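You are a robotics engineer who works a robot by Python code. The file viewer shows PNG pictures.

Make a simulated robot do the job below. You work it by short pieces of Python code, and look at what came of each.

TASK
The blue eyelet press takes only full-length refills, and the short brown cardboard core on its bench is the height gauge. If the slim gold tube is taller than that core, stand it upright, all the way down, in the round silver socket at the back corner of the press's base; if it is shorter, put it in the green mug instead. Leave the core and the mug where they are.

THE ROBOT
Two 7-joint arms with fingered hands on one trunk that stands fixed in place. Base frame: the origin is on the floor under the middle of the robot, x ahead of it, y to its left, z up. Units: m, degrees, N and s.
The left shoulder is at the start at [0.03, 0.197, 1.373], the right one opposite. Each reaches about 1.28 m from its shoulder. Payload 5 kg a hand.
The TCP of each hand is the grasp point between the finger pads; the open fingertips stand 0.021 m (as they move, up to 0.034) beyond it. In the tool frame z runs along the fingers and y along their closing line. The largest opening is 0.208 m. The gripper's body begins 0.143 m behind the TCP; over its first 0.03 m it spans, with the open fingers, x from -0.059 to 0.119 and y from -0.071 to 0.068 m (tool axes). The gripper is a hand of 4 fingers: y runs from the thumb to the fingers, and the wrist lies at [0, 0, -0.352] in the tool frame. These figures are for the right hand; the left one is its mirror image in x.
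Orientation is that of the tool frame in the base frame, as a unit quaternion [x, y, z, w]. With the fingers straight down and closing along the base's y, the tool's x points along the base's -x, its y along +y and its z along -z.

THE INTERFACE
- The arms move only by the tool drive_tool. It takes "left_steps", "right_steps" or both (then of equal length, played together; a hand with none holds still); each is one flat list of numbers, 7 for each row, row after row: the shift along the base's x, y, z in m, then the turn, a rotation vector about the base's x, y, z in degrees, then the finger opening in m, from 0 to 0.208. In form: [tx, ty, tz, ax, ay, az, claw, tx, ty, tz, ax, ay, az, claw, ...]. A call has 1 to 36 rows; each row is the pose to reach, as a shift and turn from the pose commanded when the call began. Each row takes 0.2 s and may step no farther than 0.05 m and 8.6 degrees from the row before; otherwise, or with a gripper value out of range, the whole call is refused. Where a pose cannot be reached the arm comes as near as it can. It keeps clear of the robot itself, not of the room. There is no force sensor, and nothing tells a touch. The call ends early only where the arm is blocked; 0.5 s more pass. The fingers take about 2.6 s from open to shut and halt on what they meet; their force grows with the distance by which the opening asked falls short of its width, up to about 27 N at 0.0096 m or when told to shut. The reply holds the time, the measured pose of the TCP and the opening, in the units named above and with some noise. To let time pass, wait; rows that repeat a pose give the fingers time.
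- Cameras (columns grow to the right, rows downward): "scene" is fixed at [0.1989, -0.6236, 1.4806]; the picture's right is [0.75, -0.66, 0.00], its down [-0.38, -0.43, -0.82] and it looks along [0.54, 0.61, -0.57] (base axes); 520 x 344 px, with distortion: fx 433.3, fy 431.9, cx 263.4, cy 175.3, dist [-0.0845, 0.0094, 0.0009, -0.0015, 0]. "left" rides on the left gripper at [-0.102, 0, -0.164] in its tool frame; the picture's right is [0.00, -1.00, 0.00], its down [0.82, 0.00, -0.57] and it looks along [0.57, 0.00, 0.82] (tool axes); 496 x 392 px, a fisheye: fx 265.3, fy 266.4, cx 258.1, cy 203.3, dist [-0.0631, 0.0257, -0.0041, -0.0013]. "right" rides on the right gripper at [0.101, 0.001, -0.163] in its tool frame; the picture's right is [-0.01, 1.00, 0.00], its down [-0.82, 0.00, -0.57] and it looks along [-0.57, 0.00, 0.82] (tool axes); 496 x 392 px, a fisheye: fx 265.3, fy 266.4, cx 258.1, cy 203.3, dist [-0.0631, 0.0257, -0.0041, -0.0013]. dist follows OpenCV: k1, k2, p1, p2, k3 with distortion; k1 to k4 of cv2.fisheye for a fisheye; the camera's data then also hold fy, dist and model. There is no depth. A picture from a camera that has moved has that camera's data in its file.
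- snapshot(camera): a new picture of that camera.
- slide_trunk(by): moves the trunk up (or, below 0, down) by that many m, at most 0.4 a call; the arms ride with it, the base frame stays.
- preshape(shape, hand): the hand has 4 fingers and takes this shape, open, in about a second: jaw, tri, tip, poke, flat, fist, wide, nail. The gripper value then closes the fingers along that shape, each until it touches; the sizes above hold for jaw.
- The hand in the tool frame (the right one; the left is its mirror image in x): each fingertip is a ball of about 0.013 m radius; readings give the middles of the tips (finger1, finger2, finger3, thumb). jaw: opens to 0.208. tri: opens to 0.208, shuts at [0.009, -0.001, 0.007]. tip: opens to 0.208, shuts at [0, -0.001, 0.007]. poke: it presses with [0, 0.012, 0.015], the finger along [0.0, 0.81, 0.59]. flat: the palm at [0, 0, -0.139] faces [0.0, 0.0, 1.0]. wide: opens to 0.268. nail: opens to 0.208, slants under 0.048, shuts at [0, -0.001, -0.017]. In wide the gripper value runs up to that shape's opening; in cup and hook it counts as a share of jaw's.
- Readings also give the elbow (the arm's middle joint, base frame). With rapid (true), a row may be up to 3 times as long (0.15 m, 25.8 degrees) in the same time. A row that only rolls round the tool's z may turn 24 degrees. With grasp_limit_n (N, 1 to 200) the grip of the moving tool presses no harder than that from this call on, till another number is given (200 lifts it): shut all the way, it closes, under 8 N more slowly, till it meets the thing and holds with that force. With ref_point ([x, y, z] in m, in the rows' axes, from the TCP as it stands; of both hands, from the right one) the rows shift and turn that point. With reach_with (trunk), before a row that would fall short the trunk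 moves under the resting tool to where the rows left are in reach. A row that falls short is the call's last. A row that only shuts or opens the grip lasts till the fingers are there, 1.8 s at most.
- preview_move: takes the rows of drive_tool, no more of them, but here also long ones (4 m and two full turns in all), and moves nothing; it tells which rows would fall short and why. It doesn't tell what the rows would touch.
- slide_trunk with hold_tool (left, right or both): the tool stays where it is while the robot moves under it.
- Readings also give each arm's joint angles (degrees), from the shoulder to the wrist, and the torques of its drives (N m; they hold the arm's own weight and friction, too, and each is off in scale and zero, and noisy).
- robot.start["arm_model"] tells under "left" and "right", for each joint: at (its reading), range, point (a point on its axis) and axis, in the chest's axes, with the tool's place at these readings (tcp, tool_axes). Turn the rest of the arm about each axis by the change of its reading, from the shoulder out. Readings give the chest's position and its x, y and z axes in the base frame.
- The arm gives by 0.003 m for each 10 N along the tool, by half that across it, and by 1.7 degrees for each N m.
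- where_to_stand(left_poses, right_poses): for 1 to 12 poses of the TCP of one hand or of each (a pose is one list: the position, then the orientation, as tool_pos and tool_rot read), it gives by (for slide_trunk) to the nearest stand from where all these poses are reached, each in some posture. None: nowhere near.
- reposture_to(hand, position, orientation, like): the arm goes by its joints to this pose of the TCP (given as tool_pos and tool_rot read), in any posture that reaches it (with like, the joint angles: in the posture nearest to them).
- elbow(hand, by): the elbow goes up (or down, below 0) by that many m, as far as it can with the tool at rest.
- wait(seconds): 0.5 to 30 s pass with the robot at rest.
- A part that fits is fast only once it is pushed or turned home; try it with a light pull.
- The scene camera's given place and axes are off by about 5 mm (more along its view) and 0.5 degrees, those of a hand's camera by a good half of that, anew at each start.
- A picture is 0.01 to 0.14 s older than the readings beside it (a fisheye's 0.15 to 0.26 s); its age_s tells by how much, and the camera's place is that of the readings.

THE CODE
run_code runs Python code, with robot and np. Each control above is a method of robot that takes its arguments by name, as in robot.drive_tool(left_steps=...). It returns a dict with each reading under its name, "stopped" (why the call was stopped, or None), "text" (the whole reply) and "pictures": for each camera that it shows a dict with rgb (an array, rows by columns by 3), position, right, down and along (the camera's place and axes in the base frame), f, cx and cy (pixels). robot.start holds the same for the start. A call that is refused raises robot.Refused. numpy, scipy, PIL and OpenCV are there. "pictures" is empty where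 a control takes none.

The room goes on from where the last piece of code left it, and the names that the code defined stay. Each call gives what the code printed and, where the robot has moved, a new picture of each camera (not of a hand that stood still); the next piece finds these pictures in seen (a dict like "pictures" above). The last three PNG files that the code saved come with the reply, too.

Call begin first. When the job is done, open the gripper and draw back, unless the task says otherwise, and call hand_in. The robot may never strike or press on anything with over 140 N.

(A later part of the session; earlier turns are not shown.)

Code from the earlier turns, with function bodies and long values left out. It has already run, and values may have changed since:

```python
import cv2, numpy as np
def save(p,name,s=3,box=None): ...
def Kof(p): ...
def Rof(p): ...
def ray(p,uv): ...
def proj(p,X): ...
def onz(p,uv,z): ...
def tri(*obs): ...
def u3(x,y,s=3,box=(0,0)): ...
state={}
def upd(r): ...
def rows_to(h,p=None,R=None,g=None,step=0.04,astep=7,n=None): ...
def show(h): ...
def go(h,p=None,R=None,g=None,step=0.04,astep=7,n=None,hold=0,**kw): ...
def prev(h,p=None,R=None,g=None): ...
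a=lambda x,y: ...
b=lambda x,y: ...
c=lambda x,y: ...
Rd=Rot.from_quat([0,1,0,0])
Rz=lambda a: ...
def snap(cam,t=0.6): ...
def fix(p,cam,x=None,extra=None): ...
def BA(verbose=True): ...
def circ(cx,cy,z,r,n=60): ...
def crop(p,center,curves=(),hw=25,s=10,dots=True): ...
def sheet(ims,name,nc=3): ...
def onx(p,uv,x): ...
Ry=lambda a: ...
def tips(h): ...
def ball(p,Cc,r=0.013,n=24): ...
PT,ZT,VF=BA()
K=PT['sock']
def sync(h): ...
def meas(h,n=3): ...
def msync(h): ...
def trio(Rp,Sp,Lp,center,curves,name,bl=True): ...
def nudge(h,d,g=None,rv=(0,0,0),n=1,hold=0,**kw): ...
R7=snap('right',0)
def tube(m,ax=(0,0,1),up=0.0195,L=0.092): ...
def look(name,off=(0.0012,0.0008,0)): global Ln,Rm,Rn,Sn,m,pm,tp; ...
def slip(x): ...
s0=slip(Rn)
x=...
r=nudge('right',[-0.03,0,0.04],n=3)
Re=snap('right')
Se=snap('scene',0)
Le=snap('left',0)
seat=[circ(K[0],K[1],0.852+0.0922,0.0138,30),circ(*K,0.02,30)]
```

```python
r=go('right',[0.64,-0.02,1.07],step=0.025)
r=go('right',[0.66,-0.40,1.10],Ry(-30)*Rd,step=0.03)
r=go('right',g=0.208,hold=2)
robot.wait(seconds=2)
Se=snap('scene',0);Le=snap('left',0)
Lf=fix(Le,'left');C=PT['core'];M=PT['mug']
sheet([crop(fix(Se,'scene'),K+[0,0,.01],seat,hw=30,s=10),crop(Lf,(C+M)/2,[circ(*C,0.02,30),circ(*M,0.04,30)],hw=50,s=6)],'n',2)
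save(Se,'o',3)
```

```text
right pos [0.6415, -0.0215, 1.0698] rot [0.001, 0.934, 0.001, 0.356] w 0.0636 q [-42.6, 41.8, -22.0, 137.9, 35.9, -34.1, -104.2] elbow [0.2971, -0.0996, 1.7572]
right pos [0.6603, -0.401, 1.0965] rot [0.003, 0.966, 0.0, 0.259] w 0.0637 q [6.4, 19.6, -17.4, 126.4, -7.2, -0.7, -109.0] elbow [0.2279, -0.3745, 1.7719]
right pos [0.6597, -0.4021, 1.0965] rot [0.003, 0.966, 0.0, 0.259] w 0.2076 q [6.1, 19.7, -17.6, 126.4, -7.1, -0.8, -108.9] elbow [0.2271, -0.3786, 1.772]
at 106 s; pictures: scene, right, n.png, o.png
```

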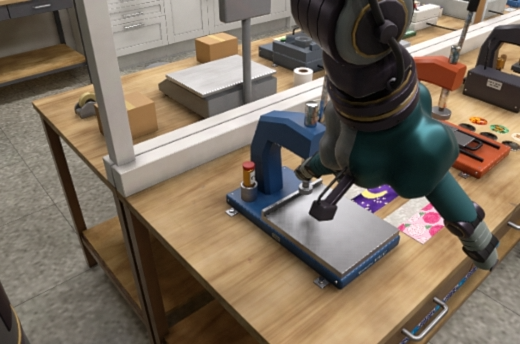

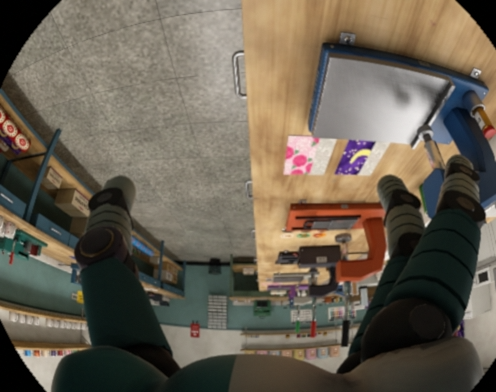

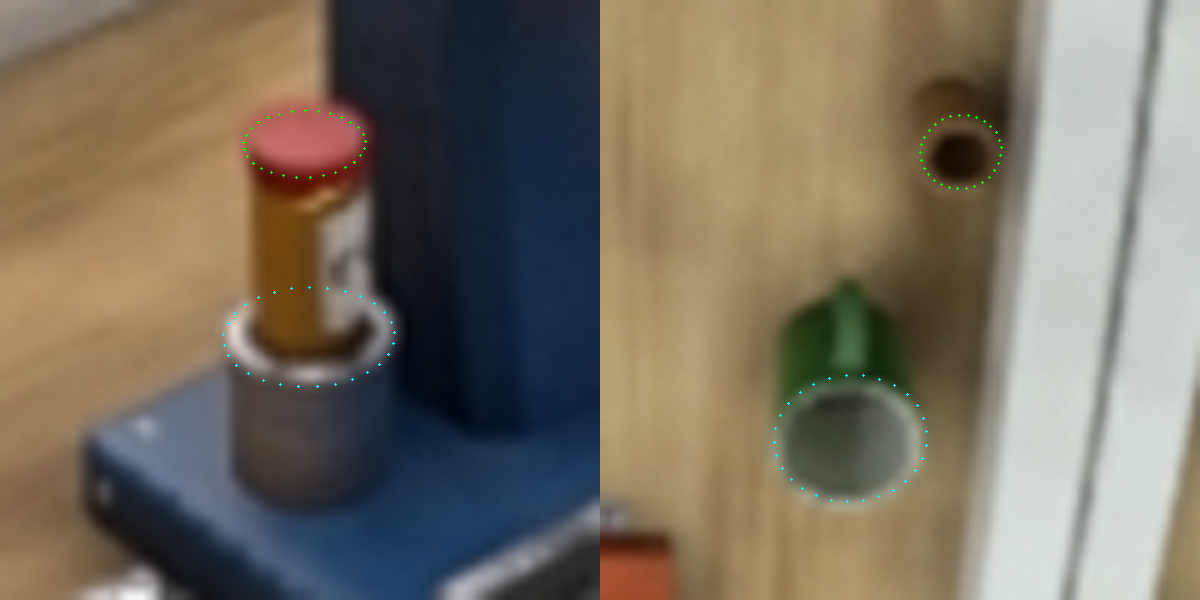

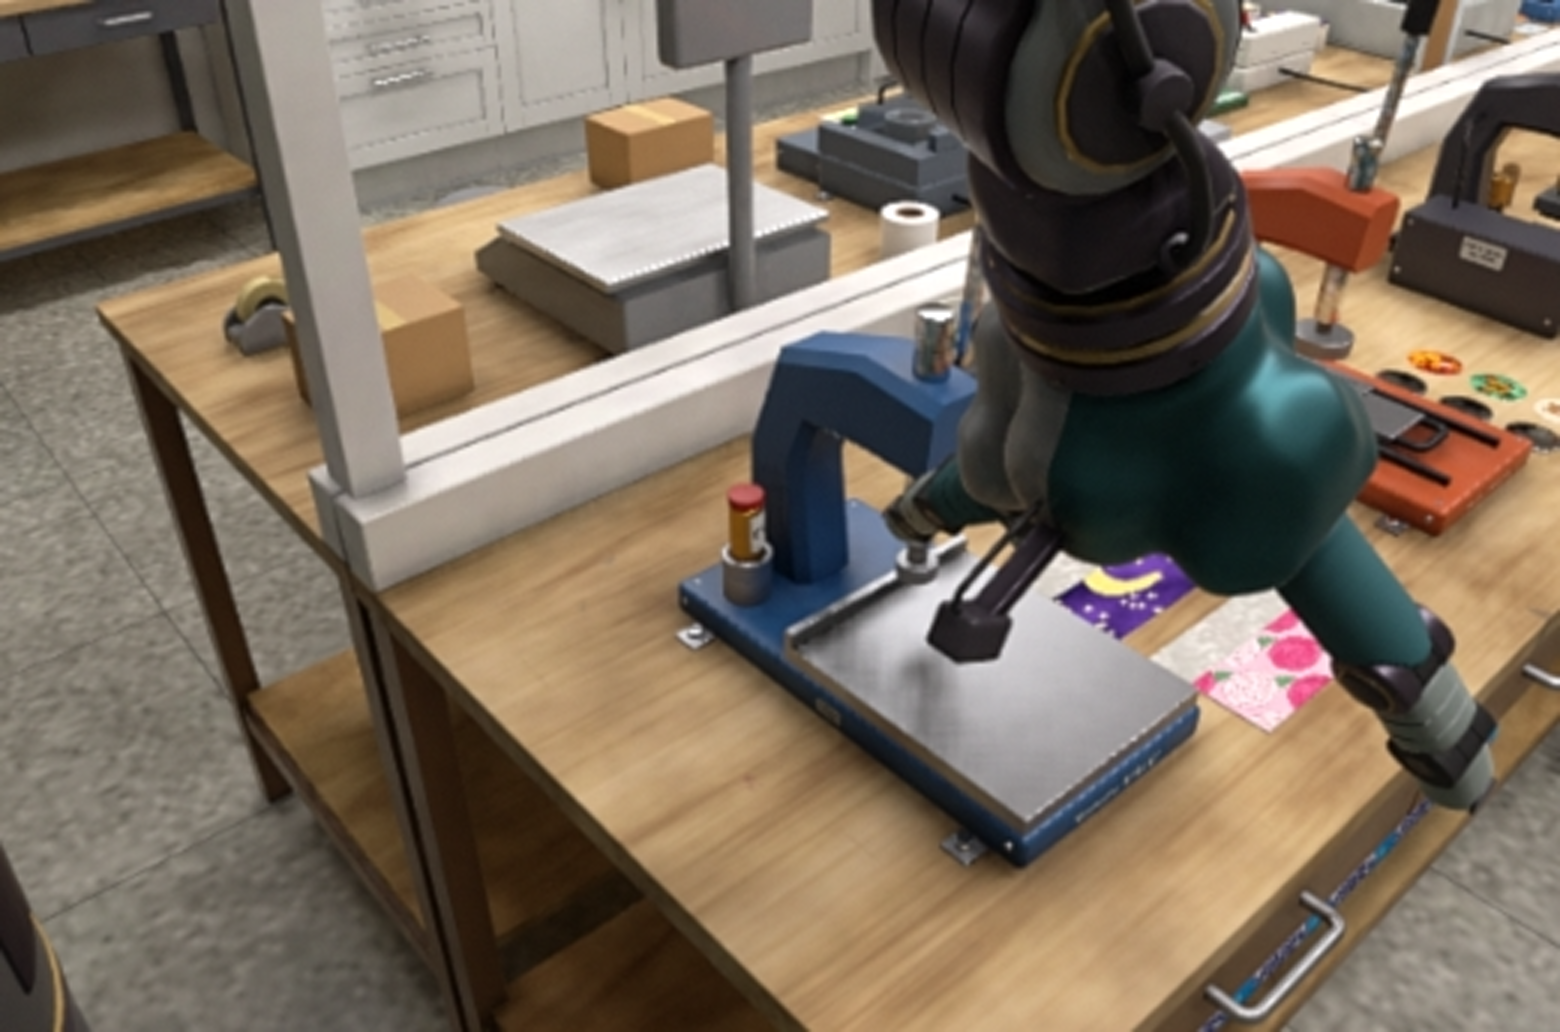

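Request:
hand_in()

```text
Handed in.
```

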